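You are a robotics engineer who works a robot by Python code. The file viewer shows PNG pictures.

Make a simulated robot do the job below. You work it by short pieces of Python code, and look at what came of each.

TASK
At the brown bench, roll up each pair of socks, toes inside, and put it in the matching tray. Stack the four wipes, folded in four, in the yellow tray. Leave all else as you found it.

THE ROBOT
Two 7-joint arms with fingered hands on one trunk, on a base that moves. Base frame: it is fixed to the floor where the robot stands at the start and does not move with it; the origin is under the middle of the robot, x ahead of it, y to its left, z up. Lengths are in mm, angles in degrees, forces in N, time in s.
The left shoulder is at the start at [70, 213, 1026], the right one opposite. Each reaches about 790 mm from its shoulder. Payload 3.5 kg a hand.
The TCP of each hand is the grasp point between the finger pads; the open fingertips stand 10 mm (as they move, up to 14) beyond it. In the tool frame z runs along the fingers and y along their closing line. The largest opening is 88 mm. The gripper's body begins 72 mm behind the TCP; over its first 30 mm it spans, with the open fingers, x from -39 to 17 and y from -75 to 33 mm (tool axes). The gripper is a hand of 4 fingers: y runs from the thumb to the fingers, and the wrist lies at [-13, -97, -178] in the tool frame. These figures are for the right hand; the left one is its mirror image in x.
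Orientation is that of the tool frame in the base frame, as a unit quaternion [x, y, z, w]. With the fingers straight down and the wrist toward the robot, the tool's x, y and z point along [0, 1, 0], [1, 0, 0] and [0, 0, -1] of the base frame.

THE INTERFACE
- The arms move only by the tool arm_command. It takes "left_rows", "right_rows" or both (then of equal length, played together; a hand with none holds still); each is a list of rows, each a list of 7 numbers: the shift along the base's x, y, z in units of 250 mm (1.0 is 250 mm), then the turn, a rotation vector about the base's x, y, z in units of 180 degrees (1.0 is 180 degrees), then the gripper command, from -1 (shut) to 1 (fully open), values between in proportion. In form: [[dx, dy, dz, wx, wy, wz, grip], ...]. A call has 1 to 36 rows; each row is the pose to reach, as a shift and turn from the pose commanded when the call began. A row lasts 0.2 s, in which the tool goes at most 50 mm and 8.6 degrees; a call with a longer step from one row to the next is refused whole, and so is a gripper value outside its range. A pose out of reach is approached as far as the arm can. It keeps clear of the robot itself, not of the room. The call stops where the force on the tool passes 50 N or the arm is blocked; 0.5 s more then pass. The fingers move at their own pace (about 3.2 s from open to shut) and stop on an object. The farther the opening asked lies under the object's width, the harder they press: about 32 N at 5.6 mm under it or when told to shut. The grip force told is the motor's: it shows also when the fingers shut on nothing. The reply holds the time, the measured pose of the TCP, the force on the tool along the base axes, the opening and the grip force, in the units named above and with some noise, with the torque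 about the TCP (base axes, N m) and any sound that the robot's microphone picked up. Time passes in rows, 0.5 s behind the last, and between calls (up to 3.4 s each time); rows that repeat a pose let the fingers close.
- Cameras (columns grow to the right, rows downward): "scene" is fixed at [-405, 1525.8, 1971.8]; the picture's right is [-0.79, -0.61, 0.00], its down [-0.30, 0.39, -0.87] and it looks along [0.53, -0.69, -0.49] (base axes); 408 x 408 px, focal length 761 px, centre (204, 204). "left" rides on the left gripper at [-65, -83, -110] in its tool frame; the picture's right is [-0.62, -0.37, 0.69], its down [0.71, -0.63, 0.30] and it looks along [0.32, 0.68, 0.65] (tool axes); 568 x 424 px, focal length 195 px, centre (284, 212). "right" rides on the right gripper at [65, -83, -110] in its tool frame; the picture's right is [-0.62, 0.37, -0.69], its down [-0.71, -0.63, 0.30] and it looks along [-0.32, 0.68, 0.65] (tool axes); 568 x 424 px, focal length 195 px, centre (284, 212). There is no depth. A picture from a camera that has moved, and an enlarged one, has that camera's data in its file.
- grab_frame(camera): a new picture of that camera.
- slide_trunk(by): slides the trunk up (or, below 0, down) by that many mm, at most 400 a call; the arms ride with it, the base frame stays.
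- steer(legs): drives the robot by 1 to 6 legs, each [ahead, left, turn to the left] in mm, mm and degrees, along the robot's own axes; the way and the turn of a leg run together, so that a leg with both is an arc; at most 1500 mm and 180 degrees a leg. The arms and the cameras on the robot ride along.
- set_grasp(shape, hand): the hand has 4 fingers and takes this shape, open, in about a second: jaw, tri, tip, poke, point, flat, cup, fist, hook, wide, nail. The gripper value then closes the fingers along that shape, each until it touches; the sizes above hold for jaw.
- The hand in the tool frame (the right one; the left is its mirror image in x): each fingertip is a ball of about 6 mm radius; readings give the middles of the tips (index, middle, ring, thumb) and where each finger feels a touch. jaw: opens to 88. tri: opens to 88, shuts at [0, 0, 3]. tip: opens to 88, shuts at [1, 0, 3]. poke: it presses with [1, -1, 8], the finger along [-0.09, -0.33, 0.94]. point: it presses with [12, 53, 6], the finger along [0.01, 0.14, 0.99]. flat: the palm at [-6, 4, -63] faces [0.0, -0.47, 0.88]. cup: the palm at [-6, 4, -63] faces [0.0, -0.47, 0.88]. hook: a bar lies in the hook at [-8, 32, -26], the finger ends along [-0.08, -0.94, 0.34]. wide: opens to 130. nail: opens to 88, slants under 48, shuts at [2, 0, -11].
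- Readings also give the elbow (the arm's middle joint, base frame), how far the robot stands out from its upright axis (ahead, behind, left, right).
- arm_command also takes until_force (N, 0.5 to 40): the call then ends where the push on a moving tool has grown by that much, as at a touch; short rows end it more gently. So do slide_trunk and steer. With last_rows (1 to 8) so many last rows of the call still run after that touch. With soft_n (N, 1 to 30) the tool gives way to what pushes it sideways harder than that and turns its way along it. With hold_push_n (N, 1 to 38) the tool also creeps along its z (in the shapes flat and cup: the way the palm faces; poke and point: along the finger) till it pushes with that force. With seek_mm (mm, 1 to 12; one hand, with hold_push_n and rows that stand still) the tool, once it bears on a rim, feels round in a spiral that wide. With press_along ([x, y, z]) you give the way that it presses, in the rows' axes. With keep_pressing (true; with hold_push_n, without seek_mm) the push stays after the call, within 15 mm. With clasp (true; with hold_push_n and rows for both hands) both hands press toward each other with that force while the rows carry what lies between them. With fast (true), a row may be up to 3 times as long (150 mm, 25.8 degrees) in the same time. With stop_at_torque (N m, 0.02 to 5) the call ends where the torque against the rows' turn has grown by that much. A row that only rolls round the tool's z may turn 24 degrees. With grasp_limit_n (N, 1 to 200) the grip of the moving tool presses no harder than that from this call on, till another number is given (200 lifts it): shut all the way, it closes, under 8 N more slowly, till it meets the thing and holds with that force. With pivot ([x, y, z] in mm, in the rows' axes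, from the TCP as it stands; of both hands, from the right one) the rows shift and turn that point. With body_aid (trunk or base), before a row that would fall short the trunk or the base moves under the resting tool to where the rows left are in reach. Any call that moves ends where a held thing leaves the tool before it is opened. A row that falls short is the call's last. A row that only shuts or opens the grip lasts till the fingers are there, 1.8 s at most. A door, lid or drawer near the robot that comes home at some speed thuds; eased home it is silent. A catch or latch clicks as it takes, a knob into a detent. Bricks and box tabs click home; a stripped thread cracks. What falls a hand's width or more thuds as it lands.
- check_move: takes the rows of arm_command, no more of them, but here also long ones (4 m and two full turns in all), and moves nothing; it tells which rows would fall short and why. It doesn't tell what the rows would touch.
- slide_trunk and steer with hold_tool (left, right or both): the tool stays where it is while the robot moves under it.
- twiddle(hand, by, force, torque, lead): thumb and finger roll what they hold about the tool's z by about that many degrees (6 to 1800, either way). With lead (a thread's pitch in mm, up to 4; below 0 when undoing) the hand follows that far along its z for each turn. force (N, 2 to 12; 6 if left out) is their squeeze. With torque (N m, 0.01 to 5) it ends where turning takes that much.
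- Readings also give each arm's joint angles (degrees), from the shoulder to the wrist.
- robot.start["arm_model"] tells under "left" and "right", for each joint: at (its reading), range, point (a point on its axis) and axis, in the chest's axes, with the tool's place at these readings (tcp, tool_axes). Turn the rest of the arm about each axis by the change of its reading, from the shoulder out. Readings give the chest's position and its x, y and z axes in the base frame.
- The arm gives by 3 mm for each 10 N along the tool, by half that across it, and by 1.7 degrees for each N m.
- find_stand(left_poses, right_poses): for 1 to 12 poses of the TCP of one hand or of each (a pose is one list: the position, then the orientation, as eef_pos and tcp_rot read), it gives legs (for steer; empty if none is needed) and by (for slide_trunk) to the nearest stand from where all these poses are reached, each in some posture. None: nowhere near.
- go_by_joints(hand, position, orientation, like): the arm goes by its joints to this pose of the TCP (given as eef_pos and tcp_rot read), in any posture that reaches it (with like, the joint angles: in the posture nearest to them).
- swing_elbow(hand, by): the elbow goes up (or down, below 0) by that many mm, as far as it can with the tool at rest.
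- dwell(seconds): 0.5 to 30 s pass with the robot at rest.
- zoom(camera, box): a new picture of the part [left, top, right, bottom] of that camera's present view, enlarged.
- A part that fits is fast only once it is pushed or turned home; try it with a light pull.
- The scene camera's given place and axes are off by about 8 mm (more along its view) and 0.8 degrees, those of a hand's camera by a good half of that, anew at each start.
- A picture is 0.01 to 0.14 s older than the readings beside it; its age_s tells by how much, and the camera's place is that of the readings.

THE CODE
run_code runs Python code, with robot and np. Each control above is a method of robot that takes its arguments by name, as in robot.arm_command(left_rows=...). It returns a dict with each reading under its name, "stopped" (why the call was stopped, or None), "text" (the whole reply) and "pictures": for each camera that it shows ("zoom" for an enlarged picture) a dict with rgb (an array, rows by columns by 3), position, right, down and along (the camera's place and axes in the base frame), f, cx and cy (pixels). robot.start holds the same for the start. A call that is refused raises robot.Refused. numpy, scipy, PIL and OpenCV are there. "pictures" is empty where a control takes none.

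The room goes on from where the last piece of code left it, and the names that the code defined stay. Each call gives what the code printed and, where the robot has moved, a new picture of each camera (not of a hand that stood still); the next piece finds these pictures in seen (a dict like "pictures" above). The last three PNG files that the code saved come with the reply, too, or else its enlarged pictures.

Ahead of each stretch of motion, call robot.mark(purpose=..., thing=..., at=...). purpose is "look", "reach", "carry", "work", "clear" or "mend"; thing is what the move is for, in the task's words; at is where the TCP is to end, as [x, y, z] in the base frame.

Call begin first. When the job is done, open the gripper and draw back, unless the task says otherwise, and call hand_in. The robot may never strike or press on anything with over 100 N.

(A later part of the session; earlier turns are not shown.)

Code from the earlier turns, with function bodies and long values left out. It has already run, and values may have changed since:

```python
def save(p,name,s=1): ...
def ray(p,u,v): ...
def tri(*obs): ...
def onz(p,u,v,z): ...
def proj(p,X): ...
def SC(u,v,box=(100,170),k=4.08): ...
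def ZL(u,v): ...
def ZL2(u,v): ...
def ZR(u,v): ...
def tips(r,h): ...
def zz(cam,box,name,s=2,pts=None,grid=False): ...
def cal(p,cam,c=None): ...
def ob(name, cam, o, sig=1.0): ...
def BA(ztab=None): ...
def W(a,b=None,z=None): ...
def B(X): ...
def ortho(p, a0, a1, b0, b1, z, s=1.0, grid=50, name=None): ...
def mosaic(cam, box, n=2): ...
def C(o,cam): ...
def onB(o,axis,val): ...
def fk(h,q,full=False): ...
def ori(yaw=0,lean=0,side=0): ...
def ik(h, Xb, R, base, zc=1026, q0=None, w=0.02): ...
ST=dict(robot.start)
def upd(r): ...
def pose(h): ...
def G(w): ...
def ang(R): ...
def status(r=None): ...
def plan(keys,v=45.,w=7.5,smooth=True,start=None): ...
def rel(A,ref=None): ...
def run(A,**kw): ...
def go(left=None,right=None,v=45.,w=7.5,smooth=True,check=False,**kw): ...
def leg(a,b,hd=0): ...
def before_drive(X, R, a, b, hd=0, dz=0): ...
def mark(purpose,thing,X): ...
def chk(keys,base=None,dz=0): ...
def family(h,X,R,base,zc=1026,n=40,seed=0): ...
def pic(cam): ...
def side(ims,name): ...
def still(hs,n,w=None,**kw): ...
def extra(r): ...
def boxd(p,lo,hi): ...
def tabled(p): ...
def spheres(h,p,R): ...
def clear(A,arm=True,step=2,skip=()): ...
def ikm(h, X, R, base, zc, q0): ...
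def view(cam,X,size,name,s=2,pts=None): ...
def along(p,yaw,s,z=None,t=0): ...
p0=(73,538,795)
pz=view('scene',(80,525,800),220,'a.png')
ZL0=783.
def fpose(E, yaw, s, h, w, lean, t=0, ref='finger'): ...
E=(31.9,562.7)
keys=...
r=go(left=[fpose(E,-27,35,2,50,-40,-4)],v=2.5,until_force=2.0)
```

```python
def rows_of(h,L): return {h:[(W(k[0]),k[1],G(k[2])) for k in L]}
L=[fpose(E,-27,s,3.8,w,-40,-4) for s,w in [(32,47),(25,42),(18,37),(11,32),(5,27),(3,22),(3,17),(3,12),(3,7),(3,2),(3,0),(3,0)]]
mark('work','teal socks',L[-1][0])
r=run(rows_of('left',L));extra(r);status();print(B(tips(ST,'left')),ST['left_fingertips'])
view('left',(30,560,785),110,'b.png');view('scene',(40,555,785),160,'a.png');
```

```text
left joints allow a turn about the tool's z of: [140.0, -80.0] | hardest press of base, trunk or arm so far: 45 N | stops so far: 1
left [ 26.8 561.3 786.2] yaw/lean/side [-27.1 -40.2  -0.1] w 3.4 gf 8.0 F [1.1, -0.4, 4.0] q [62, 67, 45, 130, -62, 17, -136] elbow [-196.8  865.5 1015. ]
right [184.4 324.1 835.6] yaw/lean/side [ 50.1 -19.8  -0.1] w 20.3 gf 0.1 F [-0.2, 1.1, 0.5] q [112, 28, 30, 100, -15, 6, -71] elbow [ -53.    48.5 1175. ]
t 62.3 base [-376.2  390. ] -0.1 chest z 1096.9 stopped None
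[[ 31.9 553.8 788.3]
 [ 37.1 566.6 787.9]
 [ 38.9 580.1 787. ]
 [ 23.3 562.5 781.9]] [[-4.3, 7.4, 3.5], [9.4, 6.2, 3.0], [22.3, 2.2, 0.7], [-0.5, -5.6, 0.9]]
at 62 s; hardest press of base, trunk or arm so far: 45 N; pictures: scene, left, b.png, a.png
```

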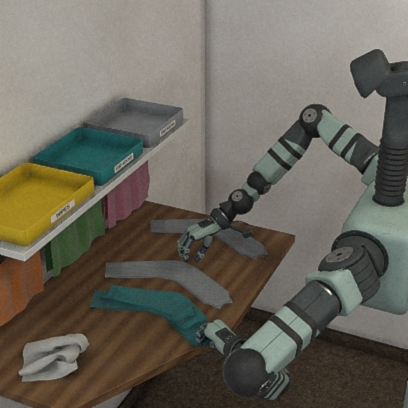

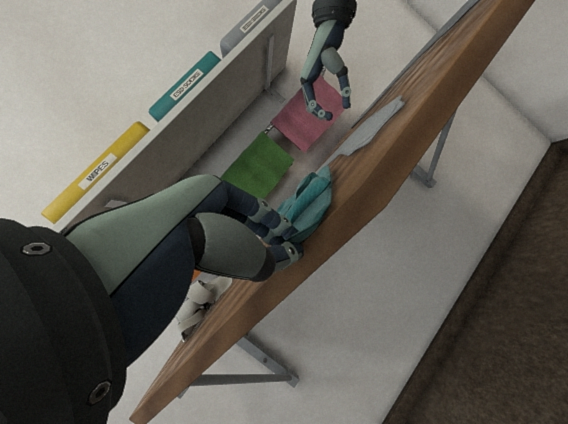

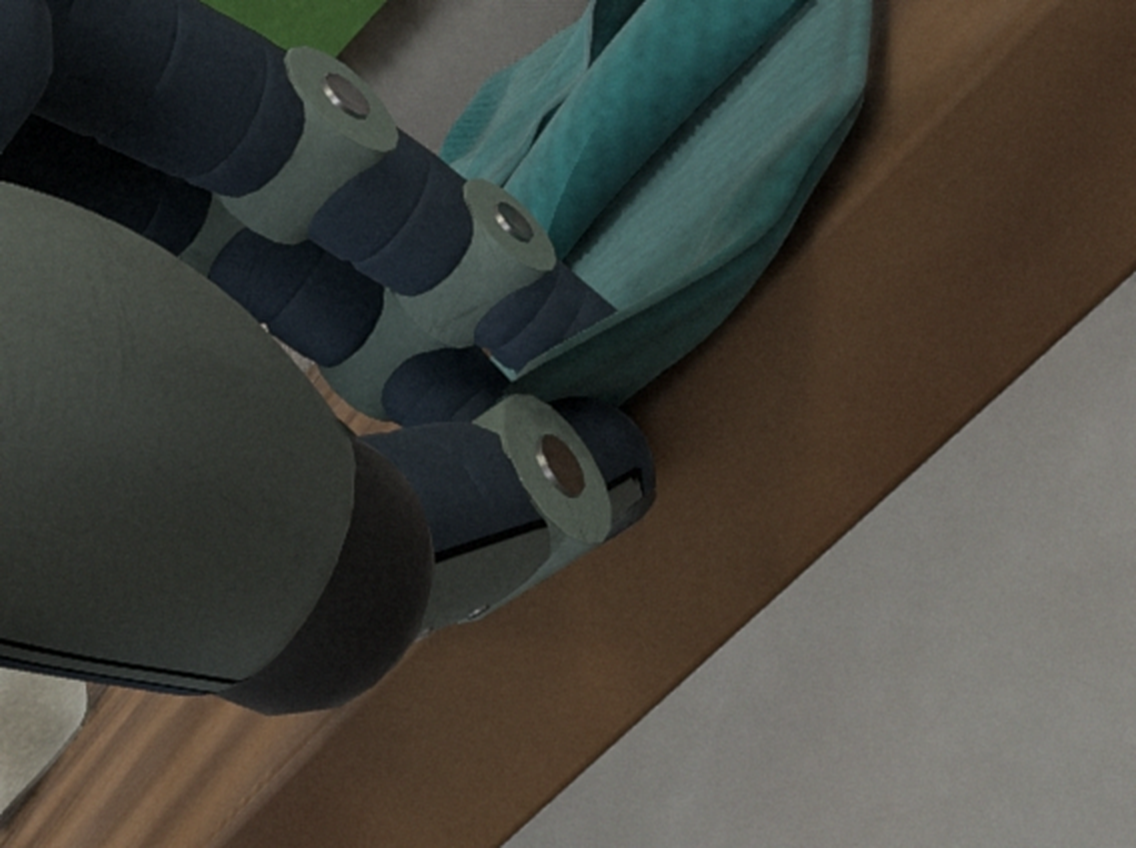

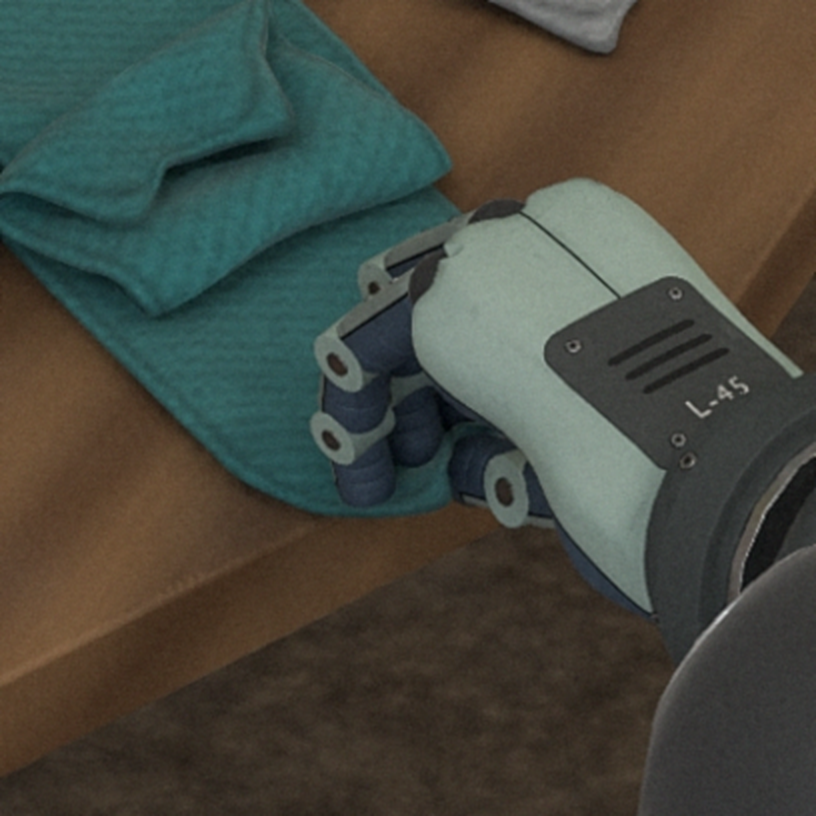

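```python
def sh(X,E,yaw):
    c,sn=np.cos(np.radians(yaw)),np.sin(np.radians(yaw));d=np.array(X[:2])-E
    return np.round([d[0]*c+d[1]*sn,-d[0]*sn+d[1]*c,X[2]-ZL0],1)
pz=view('scene',(40,555,785),160,'a.png')
print('crease ends',sh(onB((pz,155/2,314/2),2,792),E,-27),sh(onB((pz,450/2,165/2),2,792),E,-27),'front',sh(onB((pz,0,190/2),2,797),E,-27))
T=lambda s,h,lean,w=None,t=-4,yaw=-27: (along((E[0],E[1],0),yaw,s,ZL0+h,t),ori(yaw,lean),w)
keys=dict(left=[T(2,25,-25),T(25,52,0),T(62,64,28),T(95,52,50),T(110,37,60)])
print(clear(plan(keys,v=18)),chk(keys))
mark('work','teal socks',keys['left'][-1][0])
r=go(**keys,v=18);extra(r);status()
view('right',(110,515,800),200,'c.png');view('scene',(100,525,800),220,'a.png');
```

```text
crease ends [60.2 23.8  9. ] [ 61.5 -51.5   9. ] front [106.   28.6  14. ]
{'left': {}} every row is in reach
left joints allow a turn about the tool's z of: [10.0, -20.0] | hardest press of base, trunk or arm so far: 45 N | stops so far: 1
left [127.4 509.3 817.8] yaw/lean/side [-26.8  60.1   0.4] w 3.2 gf 7.9 F [-0.2, -1.0, 0.1] q [95, -19, 5, 32, 54, -82, -60] elbow [ -28.3  504.  1091.9]
right [184.8 323.6 835.5] yaw/lean/side [ 49.9 -19.9   0.1] w 20.3 gf 0.0 F [-0.3, 1.0, 0.4] q [113, 29, 30, 100, -15, 7, -71] elbow [ -54.1   47.9 1174.8]
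t 66.3 base [-376.2  390. ] -0.2 chest z 1096.2 stopped None
at 66 s; hardest press of base, trunk or arm so far: 45 N; pictures: scene, left, c.png, a.png
```

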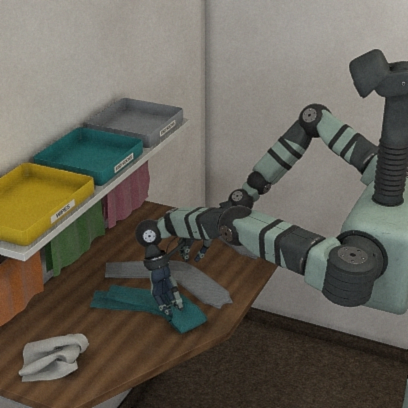

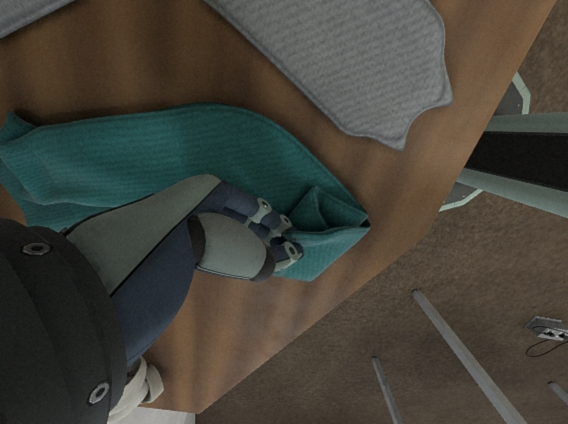

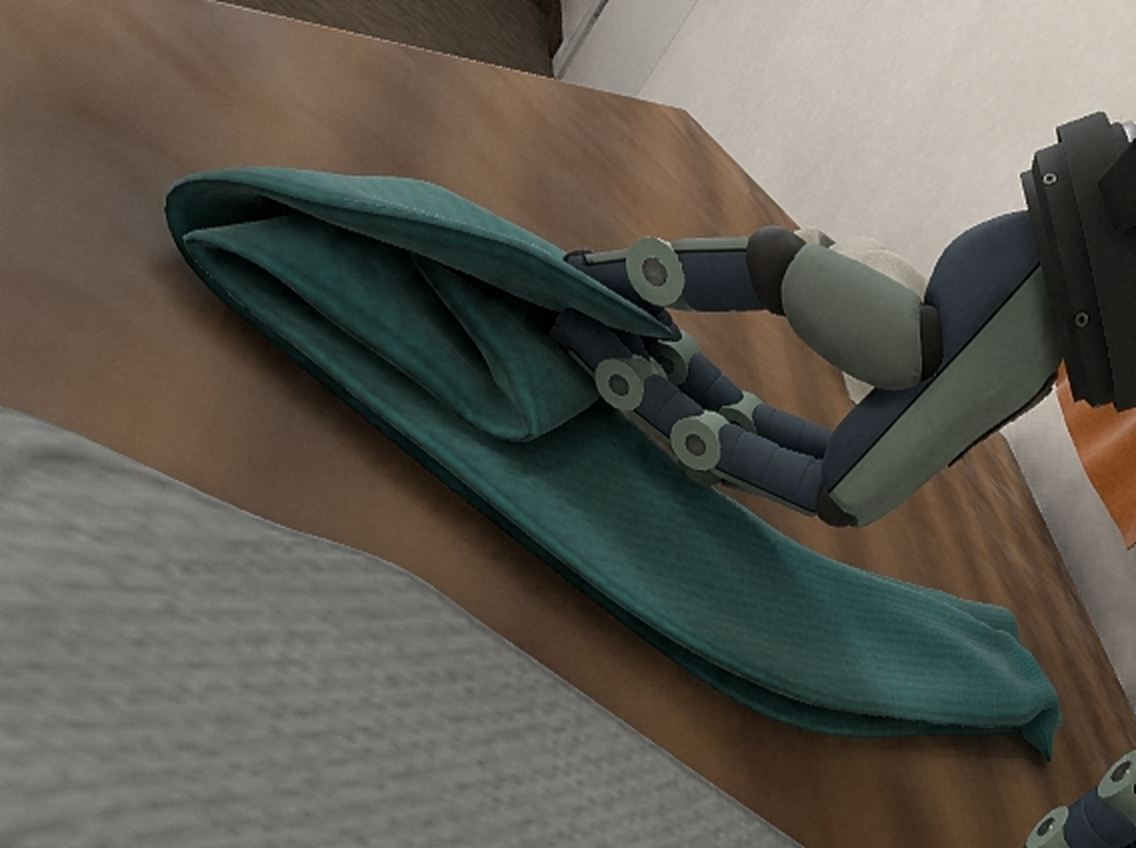

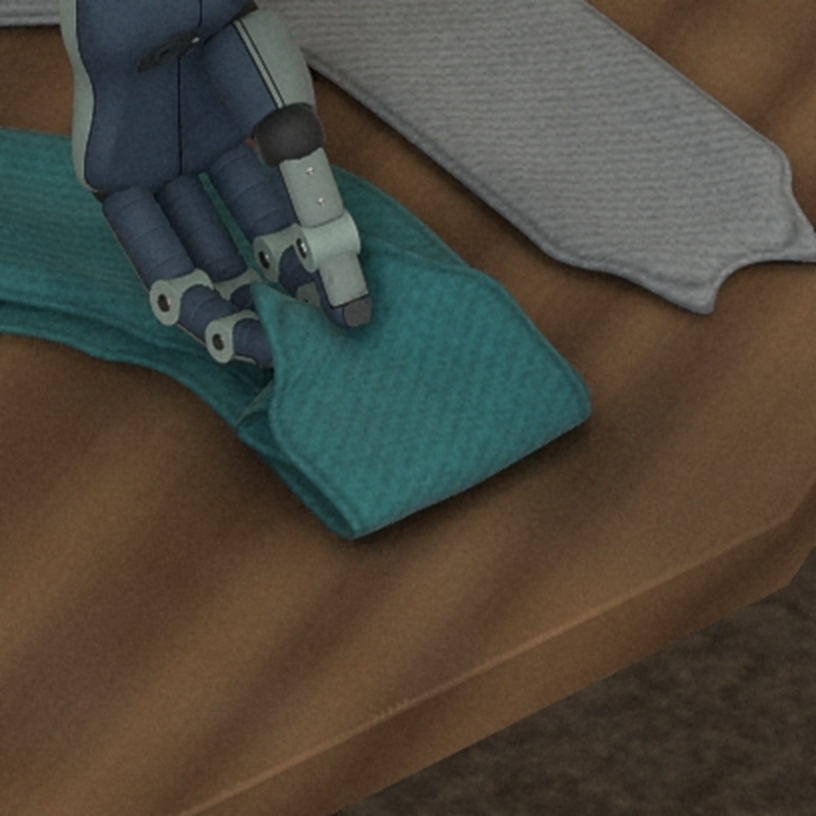

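```python
keys=dict(left=[T(112,36,58,14),T(137,44,53,20),T(125,80,35,30),T(70,70,-10,46),T(55,48,-35,52)])
print(clear(plan(keys,v=[6,15,30,40,30])),chk(keys))
mark('reach','teal socks',keys['left'][-1][0])
r=go(**keys,v=[6,15,30,40,30]);extra(r);status()
pr=view('right',(100,525,800),170,'c.png');pz=view('scene',(100,525,800),200,'a.png');pl=view('left',(95,525,795),130,'b.png')
```

```text
{'left': {}} every row is in reach
left joints allow a turn about the tool's z of: [160.0, -30.0] | hardest press of base, trunk or arm so far: 45 N | stops so far: 1
left [ 79.6 533.7 831.7] yaw/lean/side [-27.2 -34.8   0.3] w 50.9 gf 0.0 F [0.1, 0.1, -0.4] q [75, 67, 56, 132, -37, 34, -121] elbow [-177.5  864.2 1044.9]
right [184.9 324.4 835.6] yaw/lean/side [ 50.1 -19.8  -0.1] w 20.3 gf 0.1 F [-0.2, 1.0, 0.5] q [112, 28, 30, 100, -15, 6, -71] elbow [ -52.8   48.6 1174.9]
t 70.4 base [-376.2  390. ] -0.1 chest z 1096.9 stopped None
at 70 s; hardest press of base, trunk or arm so far: 45 N; pictures: scene, left, c.png, a.png, b.png
```

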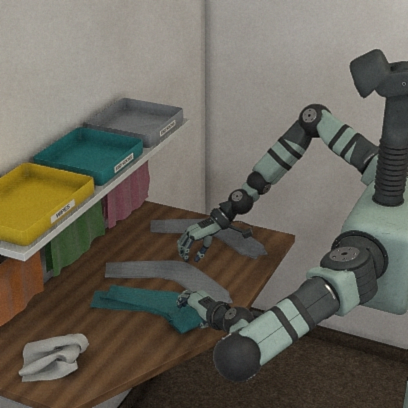

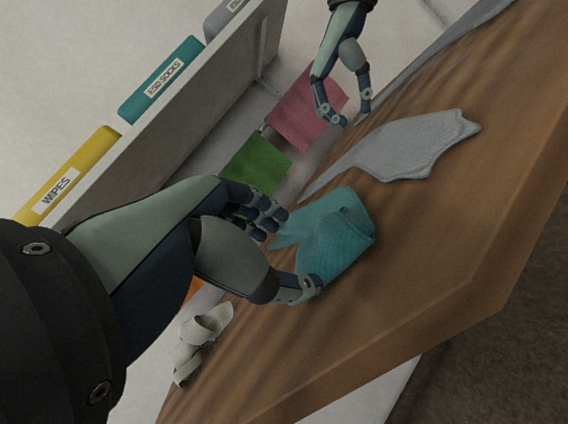

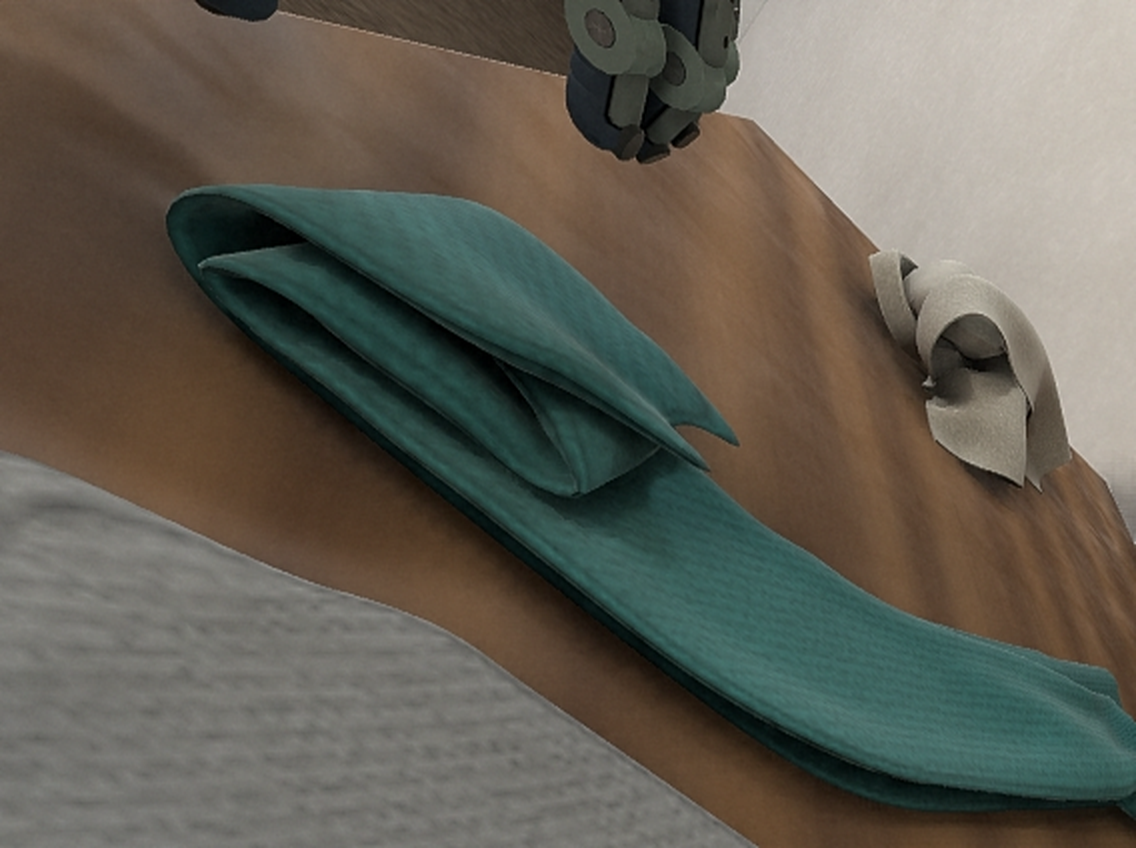

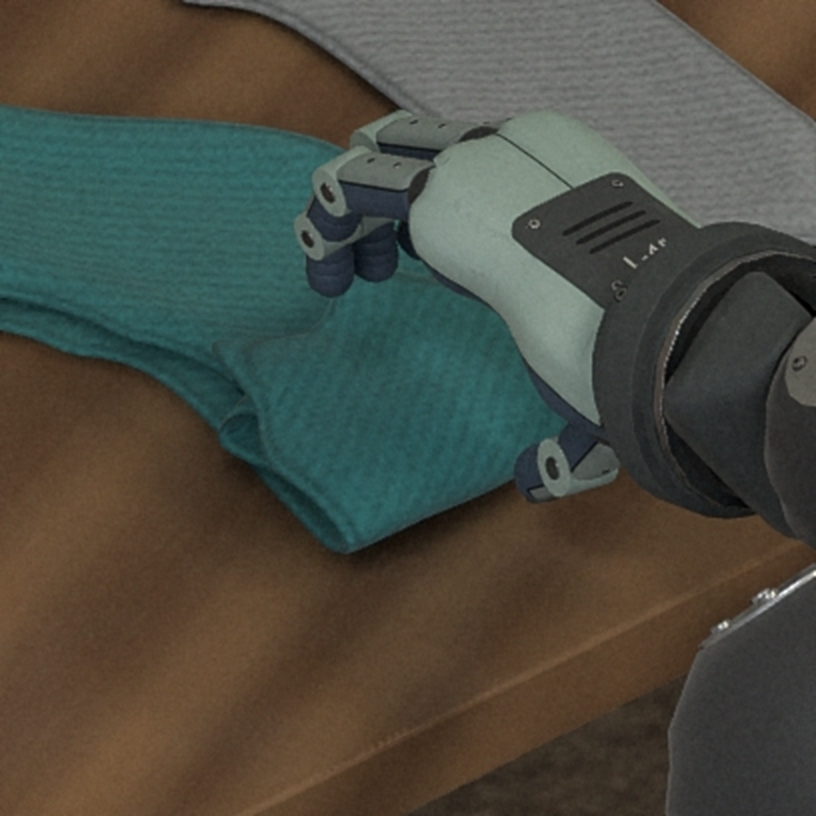

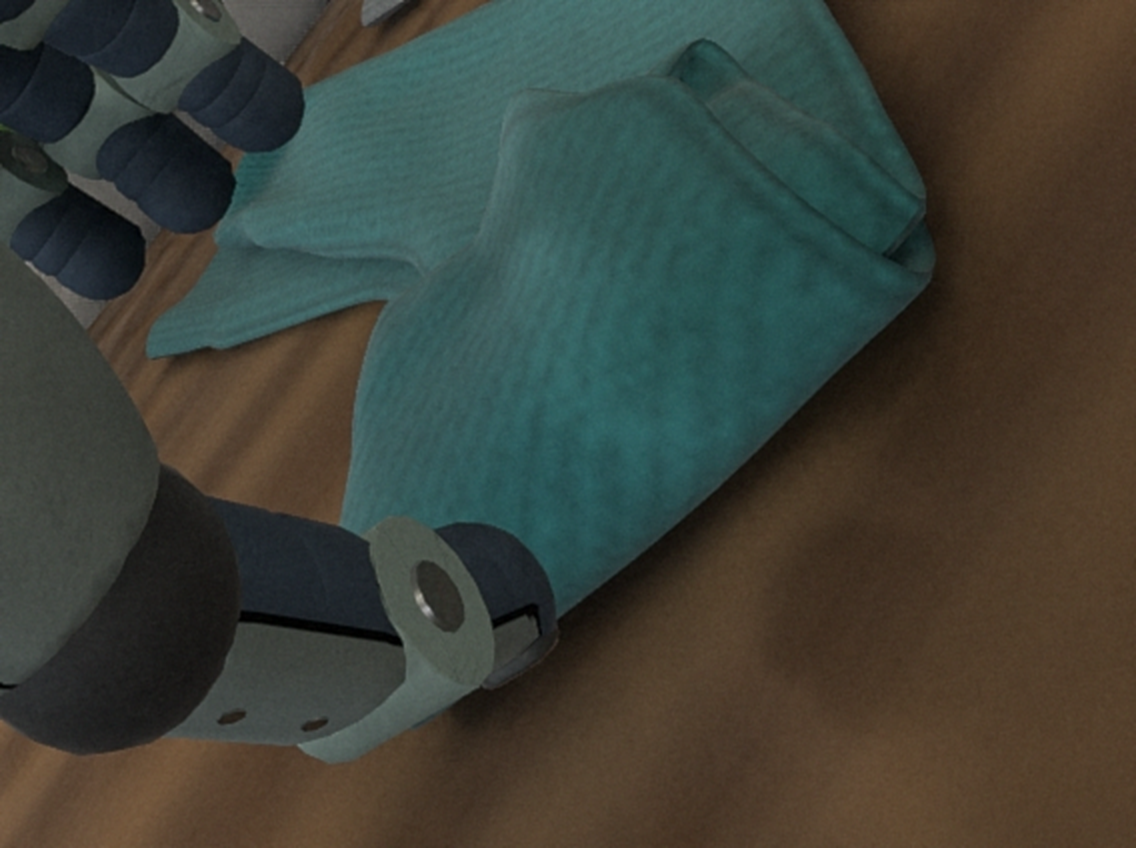

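```python
def t2(*o):
    X,e=tri(*[(p,u/2,v/2) for p,u,v in o]);return sh(B(X),E,-27),e
print('rear right',t2((pr,170,205),(pl,933,272)))
print('right tip',t2((pr,710,469),(pl,520,92)))
print('left tip',t2((pr,739,445),(pz,216,344)))
print('core front right',t2((pr,578,495),(pl,700,42)))
print('rear left',sh(onB((pz,345/2,548/2),2,793),E,-27))
```

```text
rear right (array([ 55.2, -49.9,   7.2]), [0.8, 0.8])
right tip (array([130.8, -21.3,  25.6]), [2.0, 2.0])
left tip (array([128.8,  18.2,  15.9]), [2.1, 2.1])
core front right (array([119.9, -46.4,  14.1]), [2.9, 2.9])
rear left [53.5 35.8 10. ]
at 70 s; hardest press of base, trunk or arm so far: 45 N; pictures: none, as the robot has not moved
```

```python
t=-12
pre=[fpose(E,-27,39,14,44,-35,t,'thumb'),fpose(E,-27,40,5.5,44,-35,t,'thumb')]
L=[fpose(E,-27,s,5.0,w,-35,t,'thumb') for s,w in [(43,39),(47,34),(51,29),(55,24),(59,19),(62,14),(64,9),(64,9)]]
L+=[(L[-1][0],L[-1][1],0)]*2
flip=[T(45,17,-35,t=t),T(24,30,-35,t=t),T(36,48,-30,t=t),T(63,58,0,t=t,yaw=-23),T(92,56,30,t=t+2,yaw=-18),T(116,45,52,t=t+6,yaw=-14),T(128,35,60,t=t+9,yaw=-12)]
print(clear(plan(dict(left=pre+L[-1:]+flip),v=20)),chk(dict(left=pre+L[-1:]+flip+[T(150,42,52,t=t+14,yaw=-12)])))
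mark('reach','teal socks',L[-1][0])
r=go(left=pre,v=[20,8]);r=run(rows_of('left',L));extra(r);status();print(ST['left_fingertips'])
pr=view('right',(100,525,800),170,'c.png');pl=view('left',(95,525,795),130,'b.png')
```

```text
{'left': {'table': (28, 'knuckle', 18)}} every row is in reach
left_mean force: [0.36, 0.24, 0.44] | right_mean force: [-0.1, 0.96, 0.52] | left joints allow a turn about the tool's z of: [160.0, -40.0] | hardest press of base, trunk or arm so far: 45 N | stops so far: 1
left [ 89.5 518.9 796.8] yaw/lean/side [-27.1 -34.8   0.1] w 11.3 gf 8.0 F [0.4, 0.2, 0.6] q [70, 59, 55, 125, -43, 33, -122] elbow [-151.7  843.6 1023.1]
right [184.9 324.3 835.7] yaw/lean/side [ 50.1 -19.8  -0.1] w 20.3 gf 0.1 F [0.0, 0.9, 0.5] q [112, 28, 30, 100, -15, 6, -71] elbow [ -52.8   48.6 1174.9]
t 74.0 base [-376.2  390. ] -0.1 chest z 1096.9 stopped None
[[-4.0, 9.1, 2.9], [8.9, 9.5, 2.4], [22.5, 6.6, 0.5], [0.3, -8.0, 1.6]]
at 74 s; hardest press of base, trunk or arm so far: 45 N; pictures: scene, left, c.png, b.png
```

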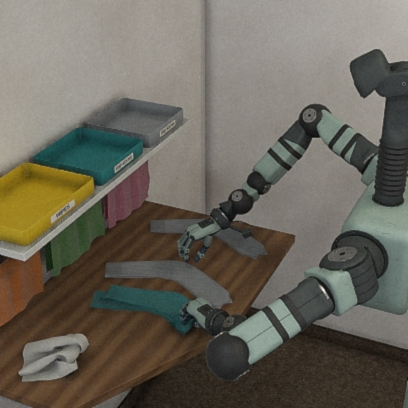

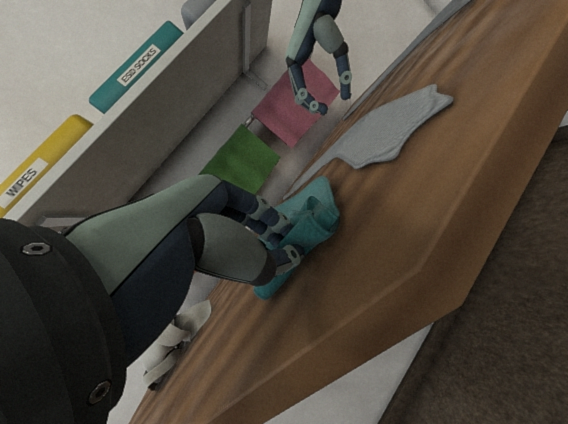

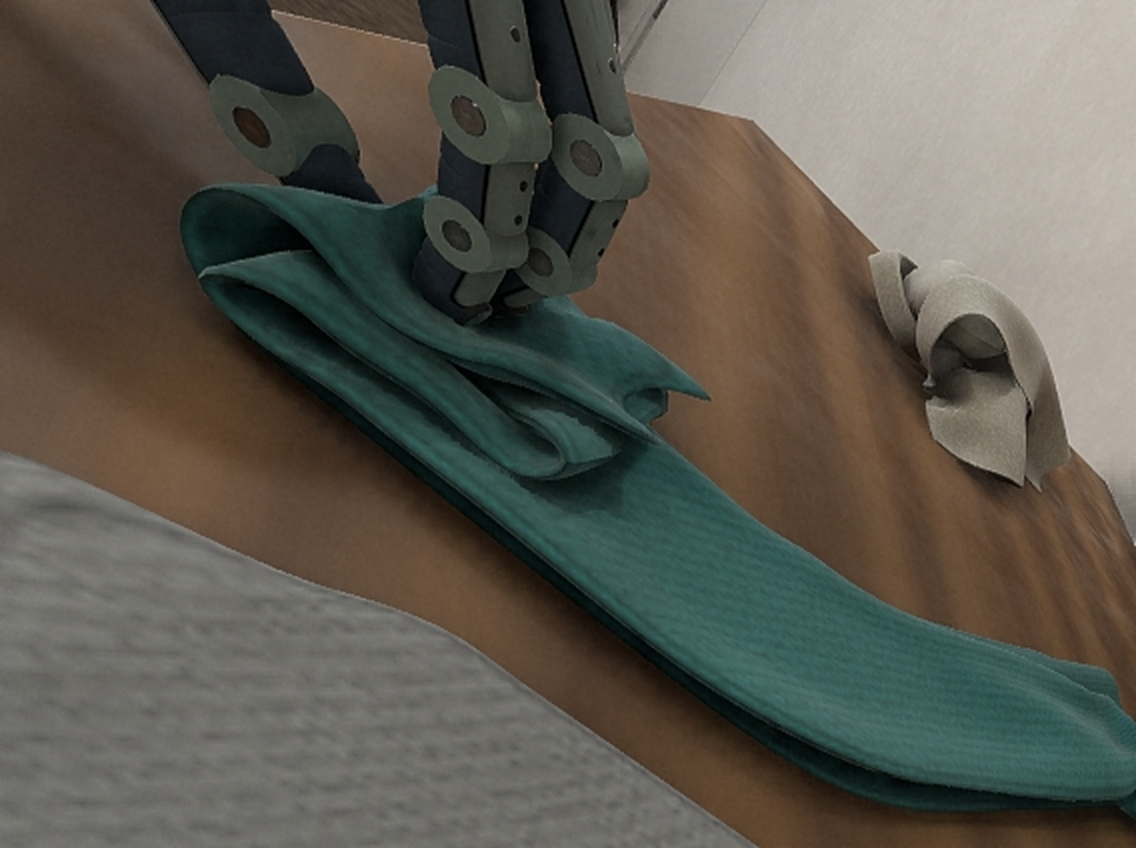

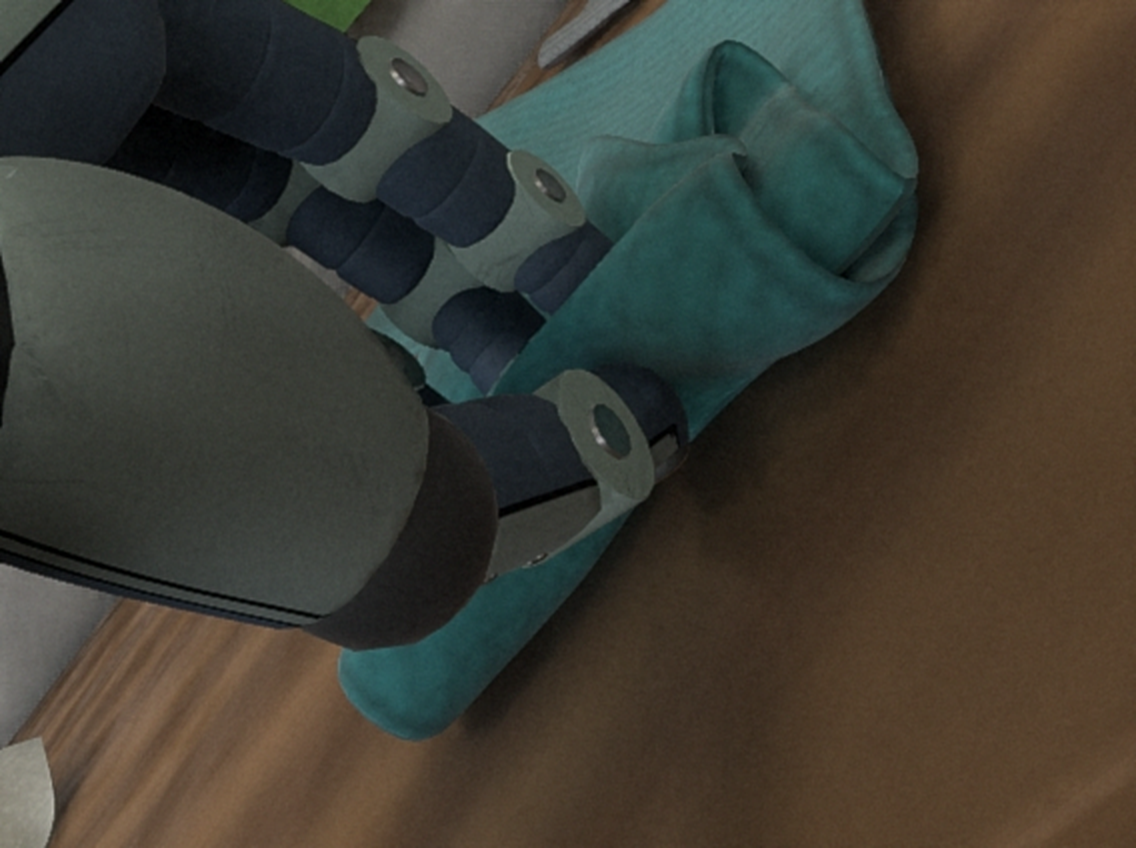

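```python
mark('work','teal socks',flip[-1][0])
r=go(left=flip[:4],v=16);extra(r);status()
pr=view('right',(90,525,805),190,'c.png');pz=view('scene',(100,525,800),260,'a.png')
```

```text
left joints allow a turn about the tool's z of: [180.0, -240.0] | hardest press of base, trunk or arm so far: 45 N | stops so far: 1
left [ 85.5 527.9 839.4] yaw/lean/side [-23.3  -0.2  -0.1] w 8.5 gf 7.6 F [0.2, -0.4, 0.0] q [108, 47, 62, 125, 47, 27, -43] elbow [ -95.5  802.7 1153.1]
right [184.8 324.2 835.7] yaw/lean/side [ 50.1 -19.8  -0.1] w 20.3 gf 0.1 F [0.0, 0.9, 0.4] q [112, 28, 30, 100, -15, 7, -71] elbow [ -52.8   48.6 1174.9]
t 77.1 base [-376.2  390. ] -0.1 chest z 1097.3 stopped None
at 77 s; hardest press of base, trunk or arm so far: 45 N; pictures: scene, left, c.png, a.png
```

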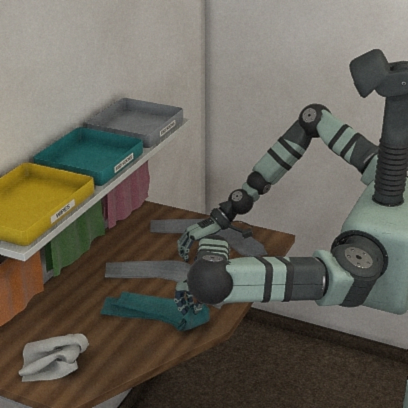

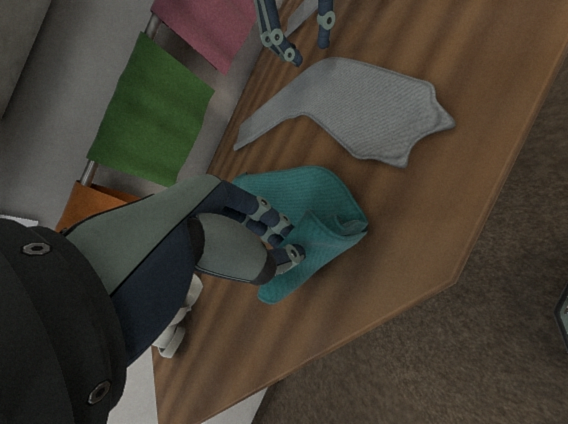

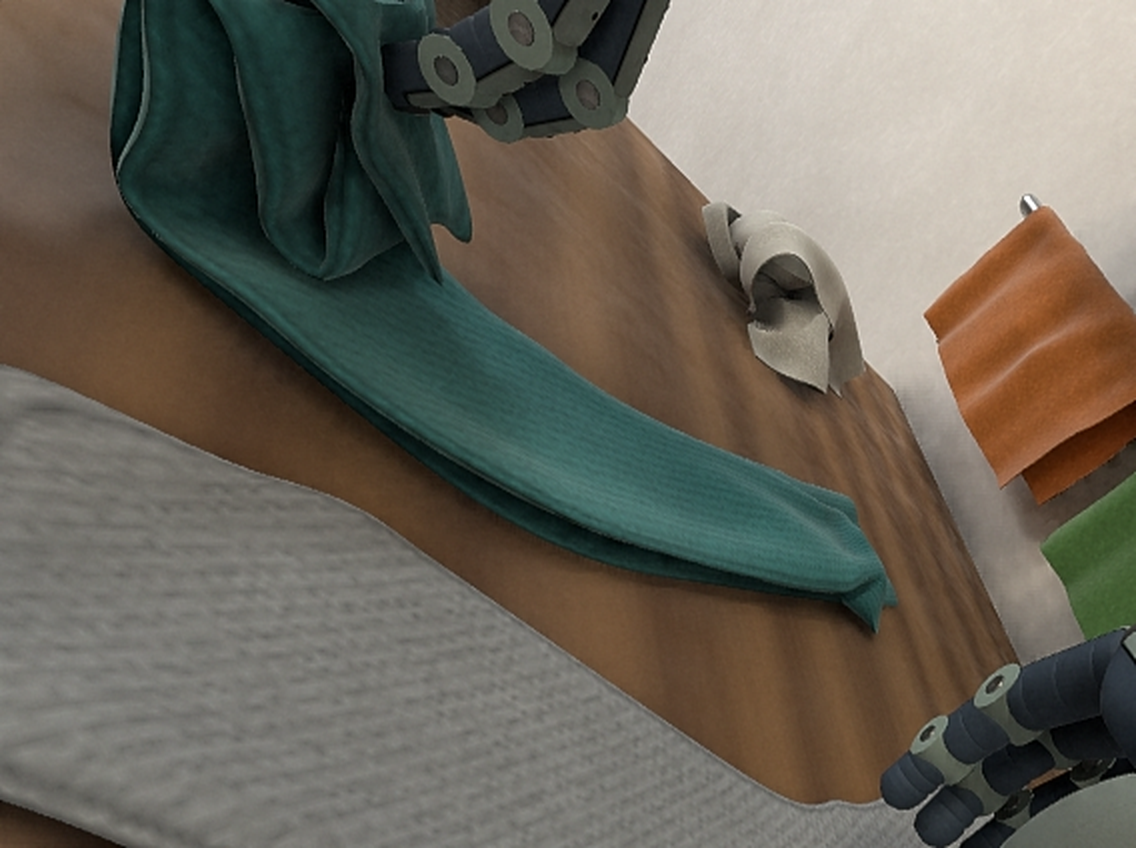

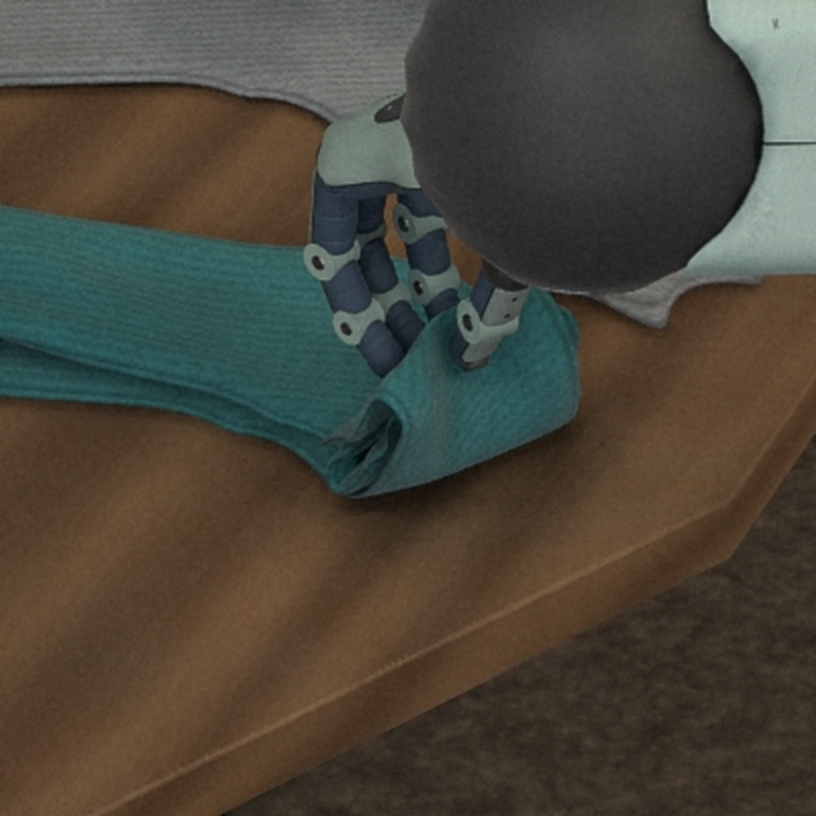

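```python
r=go(left=[T(88,60,30,t=t+2,yaw=-19)]+flip[5:],v=16);extra(r);status()
pr=view('right',(110,515,805),190,'c.png');pz=view('scene',(120,515,800),260,'a.png')
```

```text
left joints allow a turn about the tool's z of: [10.0, -30.0] | hardest press of base, trunk or arm so far: 45 N | stops so far: 1
left [158.4 531.7 818.2] yaw/lean/side [-11.5  60.    0.6] w 8.5 gf 8.5 F [0.2, -1.0, -0.2] q [88, -12, -3, 17, 30, -94, -31] elbow [ -20.3  542.4 1056.8]
right [184.6 323.3 835.7] yaw/lean/side [ 49.9 -19.9   0.1] w 20.3 gf 0.0 F [-0.2, 0.8, 0.4] q [112, 29, 30, 100, -15, 7, -71] elbow [ -54.1   47.8 1176.1]
t 79.8 base [-376.2  390. ] -0.2 chest z 1097.1 stopped None
at 81 s; hardest press of base, trunk or arm so far: 45 N; pictures: scene, left, c.png, a.png
```

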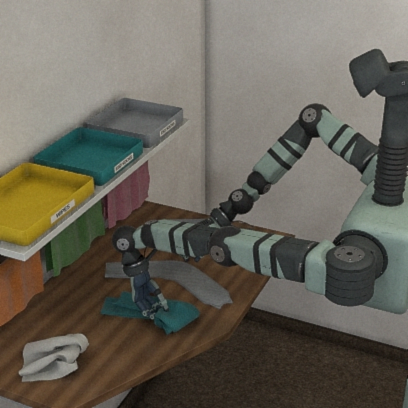

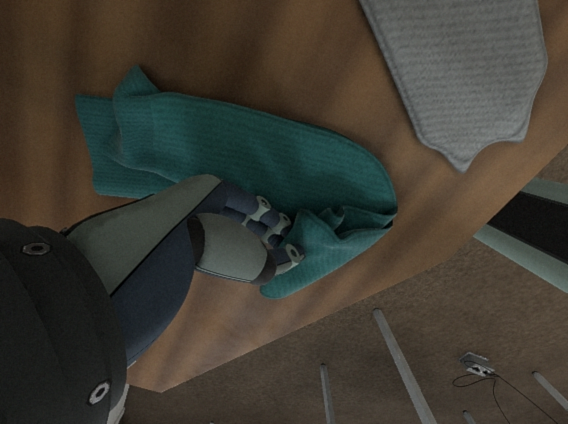

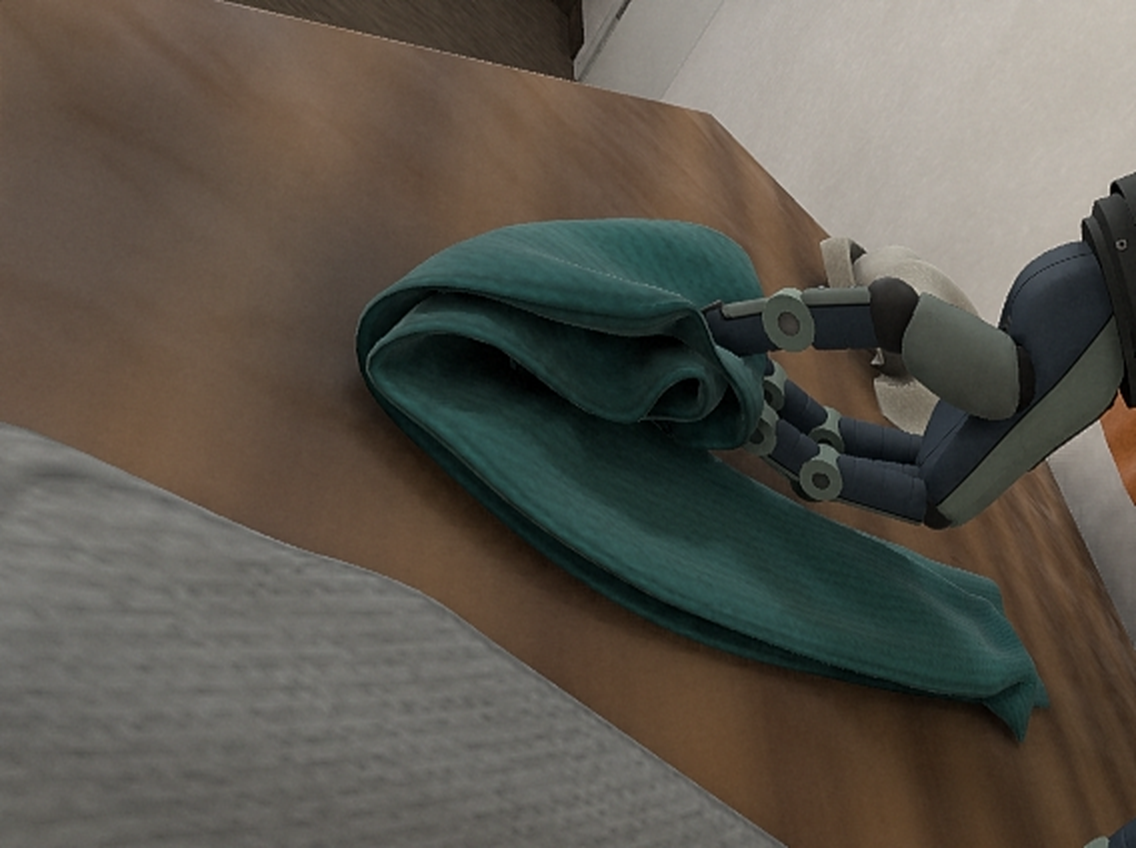

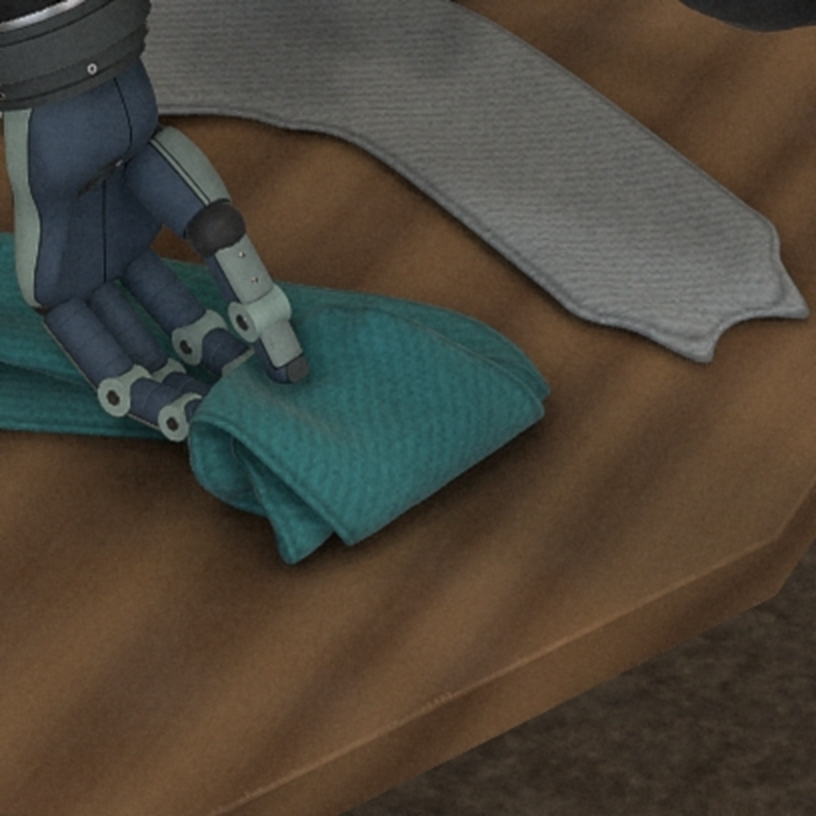

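```python
pz=mosaic('scene',[80,255,230,365]);pl=pic('left');pr=pic('right')
side([ortho(pz,40,360,400,620,790,2.2,grid=20),ortho(pl,40,360,400,620,790,2.2,grid=20),ortho(pr,40,360,400,620,790,2.2,grid=20)],'b.png')
view('left',(120,520,795),170,'a.png');
```

```text
at 81 s; hardest press of base, trunk or arm so far: 45 N; pictures: b.png, a.png
```

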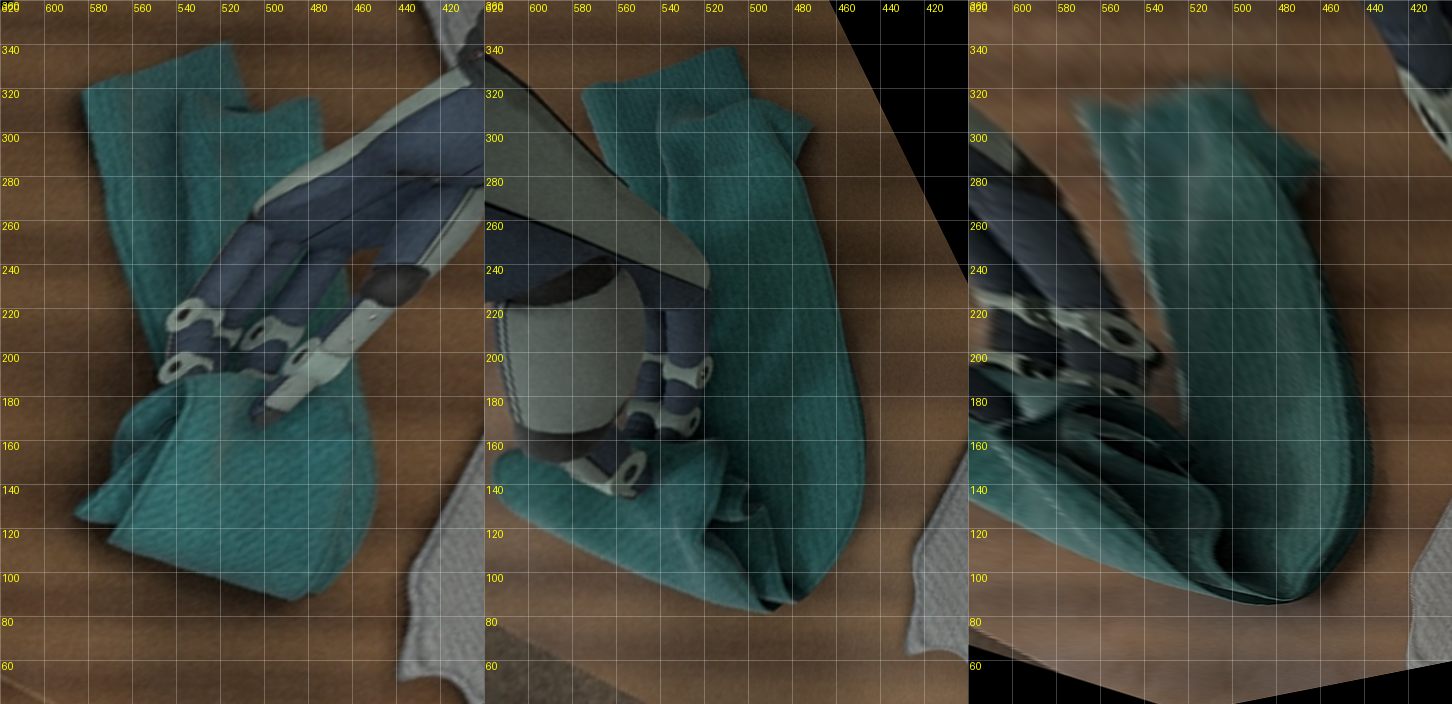

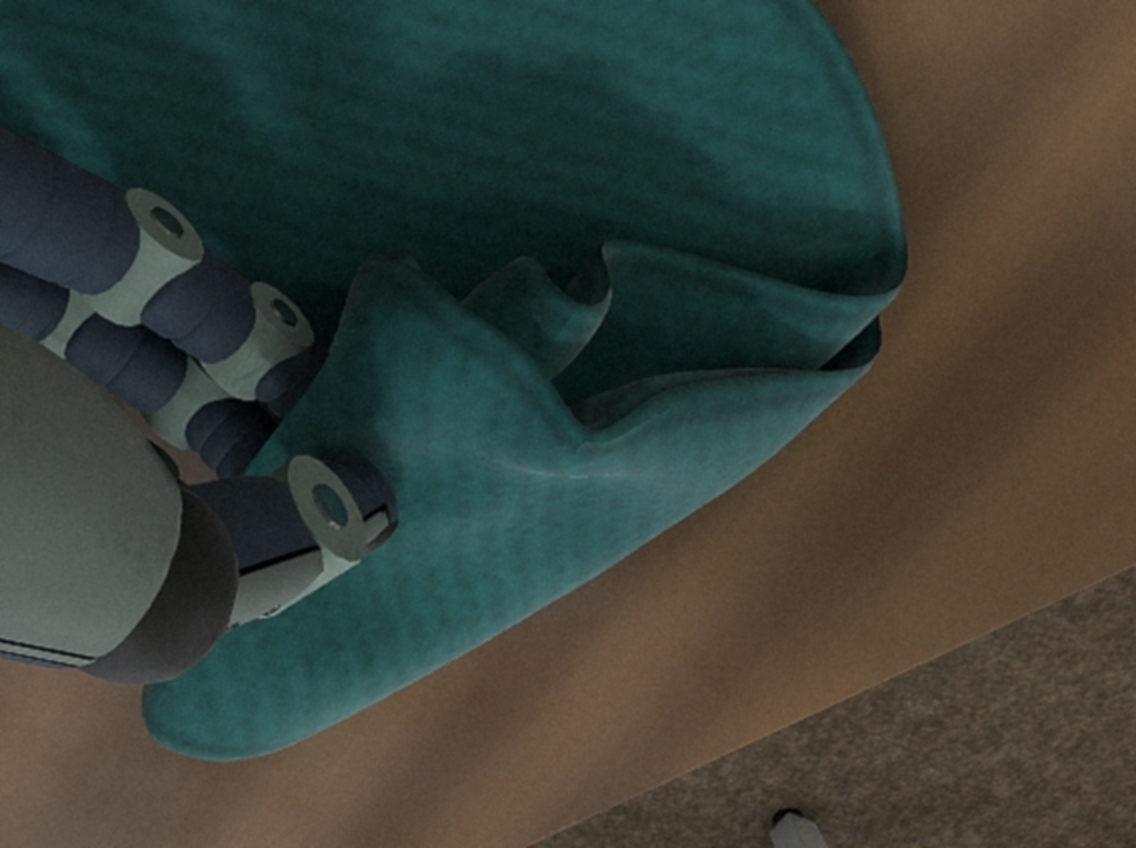

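```python
keys=dict(left=[((151,517,826),ori(-14,58)),((142,499,823),ori(-18,58)),((138,496,815),ori(-18,60))])
print(clear(plan(keys,v=12)),chk(keys))
mark('work','teal socks',keys['left'][-1][0])
r=go(**keys,v=12);extra(r);status()
pr=view('right',(110,515,805),190,'c.png');pz=view('scene',(120,515,800),260,'a.png')
pl=pic('left');side([ortho(pz,40,360,400,620,790,2.2,grid=20),ortho(pl,40,360,400,620,790,2.2,grid=20)],'b.png')
```

```text
{'left': {'table': (26, 'knuckle', 4)}} every row is in reach
left joints allow a turn about the tool's z of: [30.0, -20.0] | hardest press of base, trunk or arm so far: 45 N | stops so far: 1
left [137.  496.3 814.5] yaw/lean/side [-17.5  60.3   0.6] w 8.5 gf 7.8 F [0.2, -1.2, 0.1] q [93, -18, 2, 28, 41, -87, -40] elbow [ -25.2  512.7 1081.9]
right [184.9 323.4 835.6] yaw/lean/side [ 49.9 -19.9   0.1] w 20.3 gf 0.1 F [-0.3, 0.8, 0.2] q [113, 29, 30, 100, -15, 7, -71] elbow [ -54.    47.8 1174.9]
t 82.4 base [-376.2  390. ] -0.1 chest z 1095.9 stopped None
at 82 s; hardest press of base, trunk or arm so far: 45 N; pictures: scene, left, c.png, a.png, b.png
```

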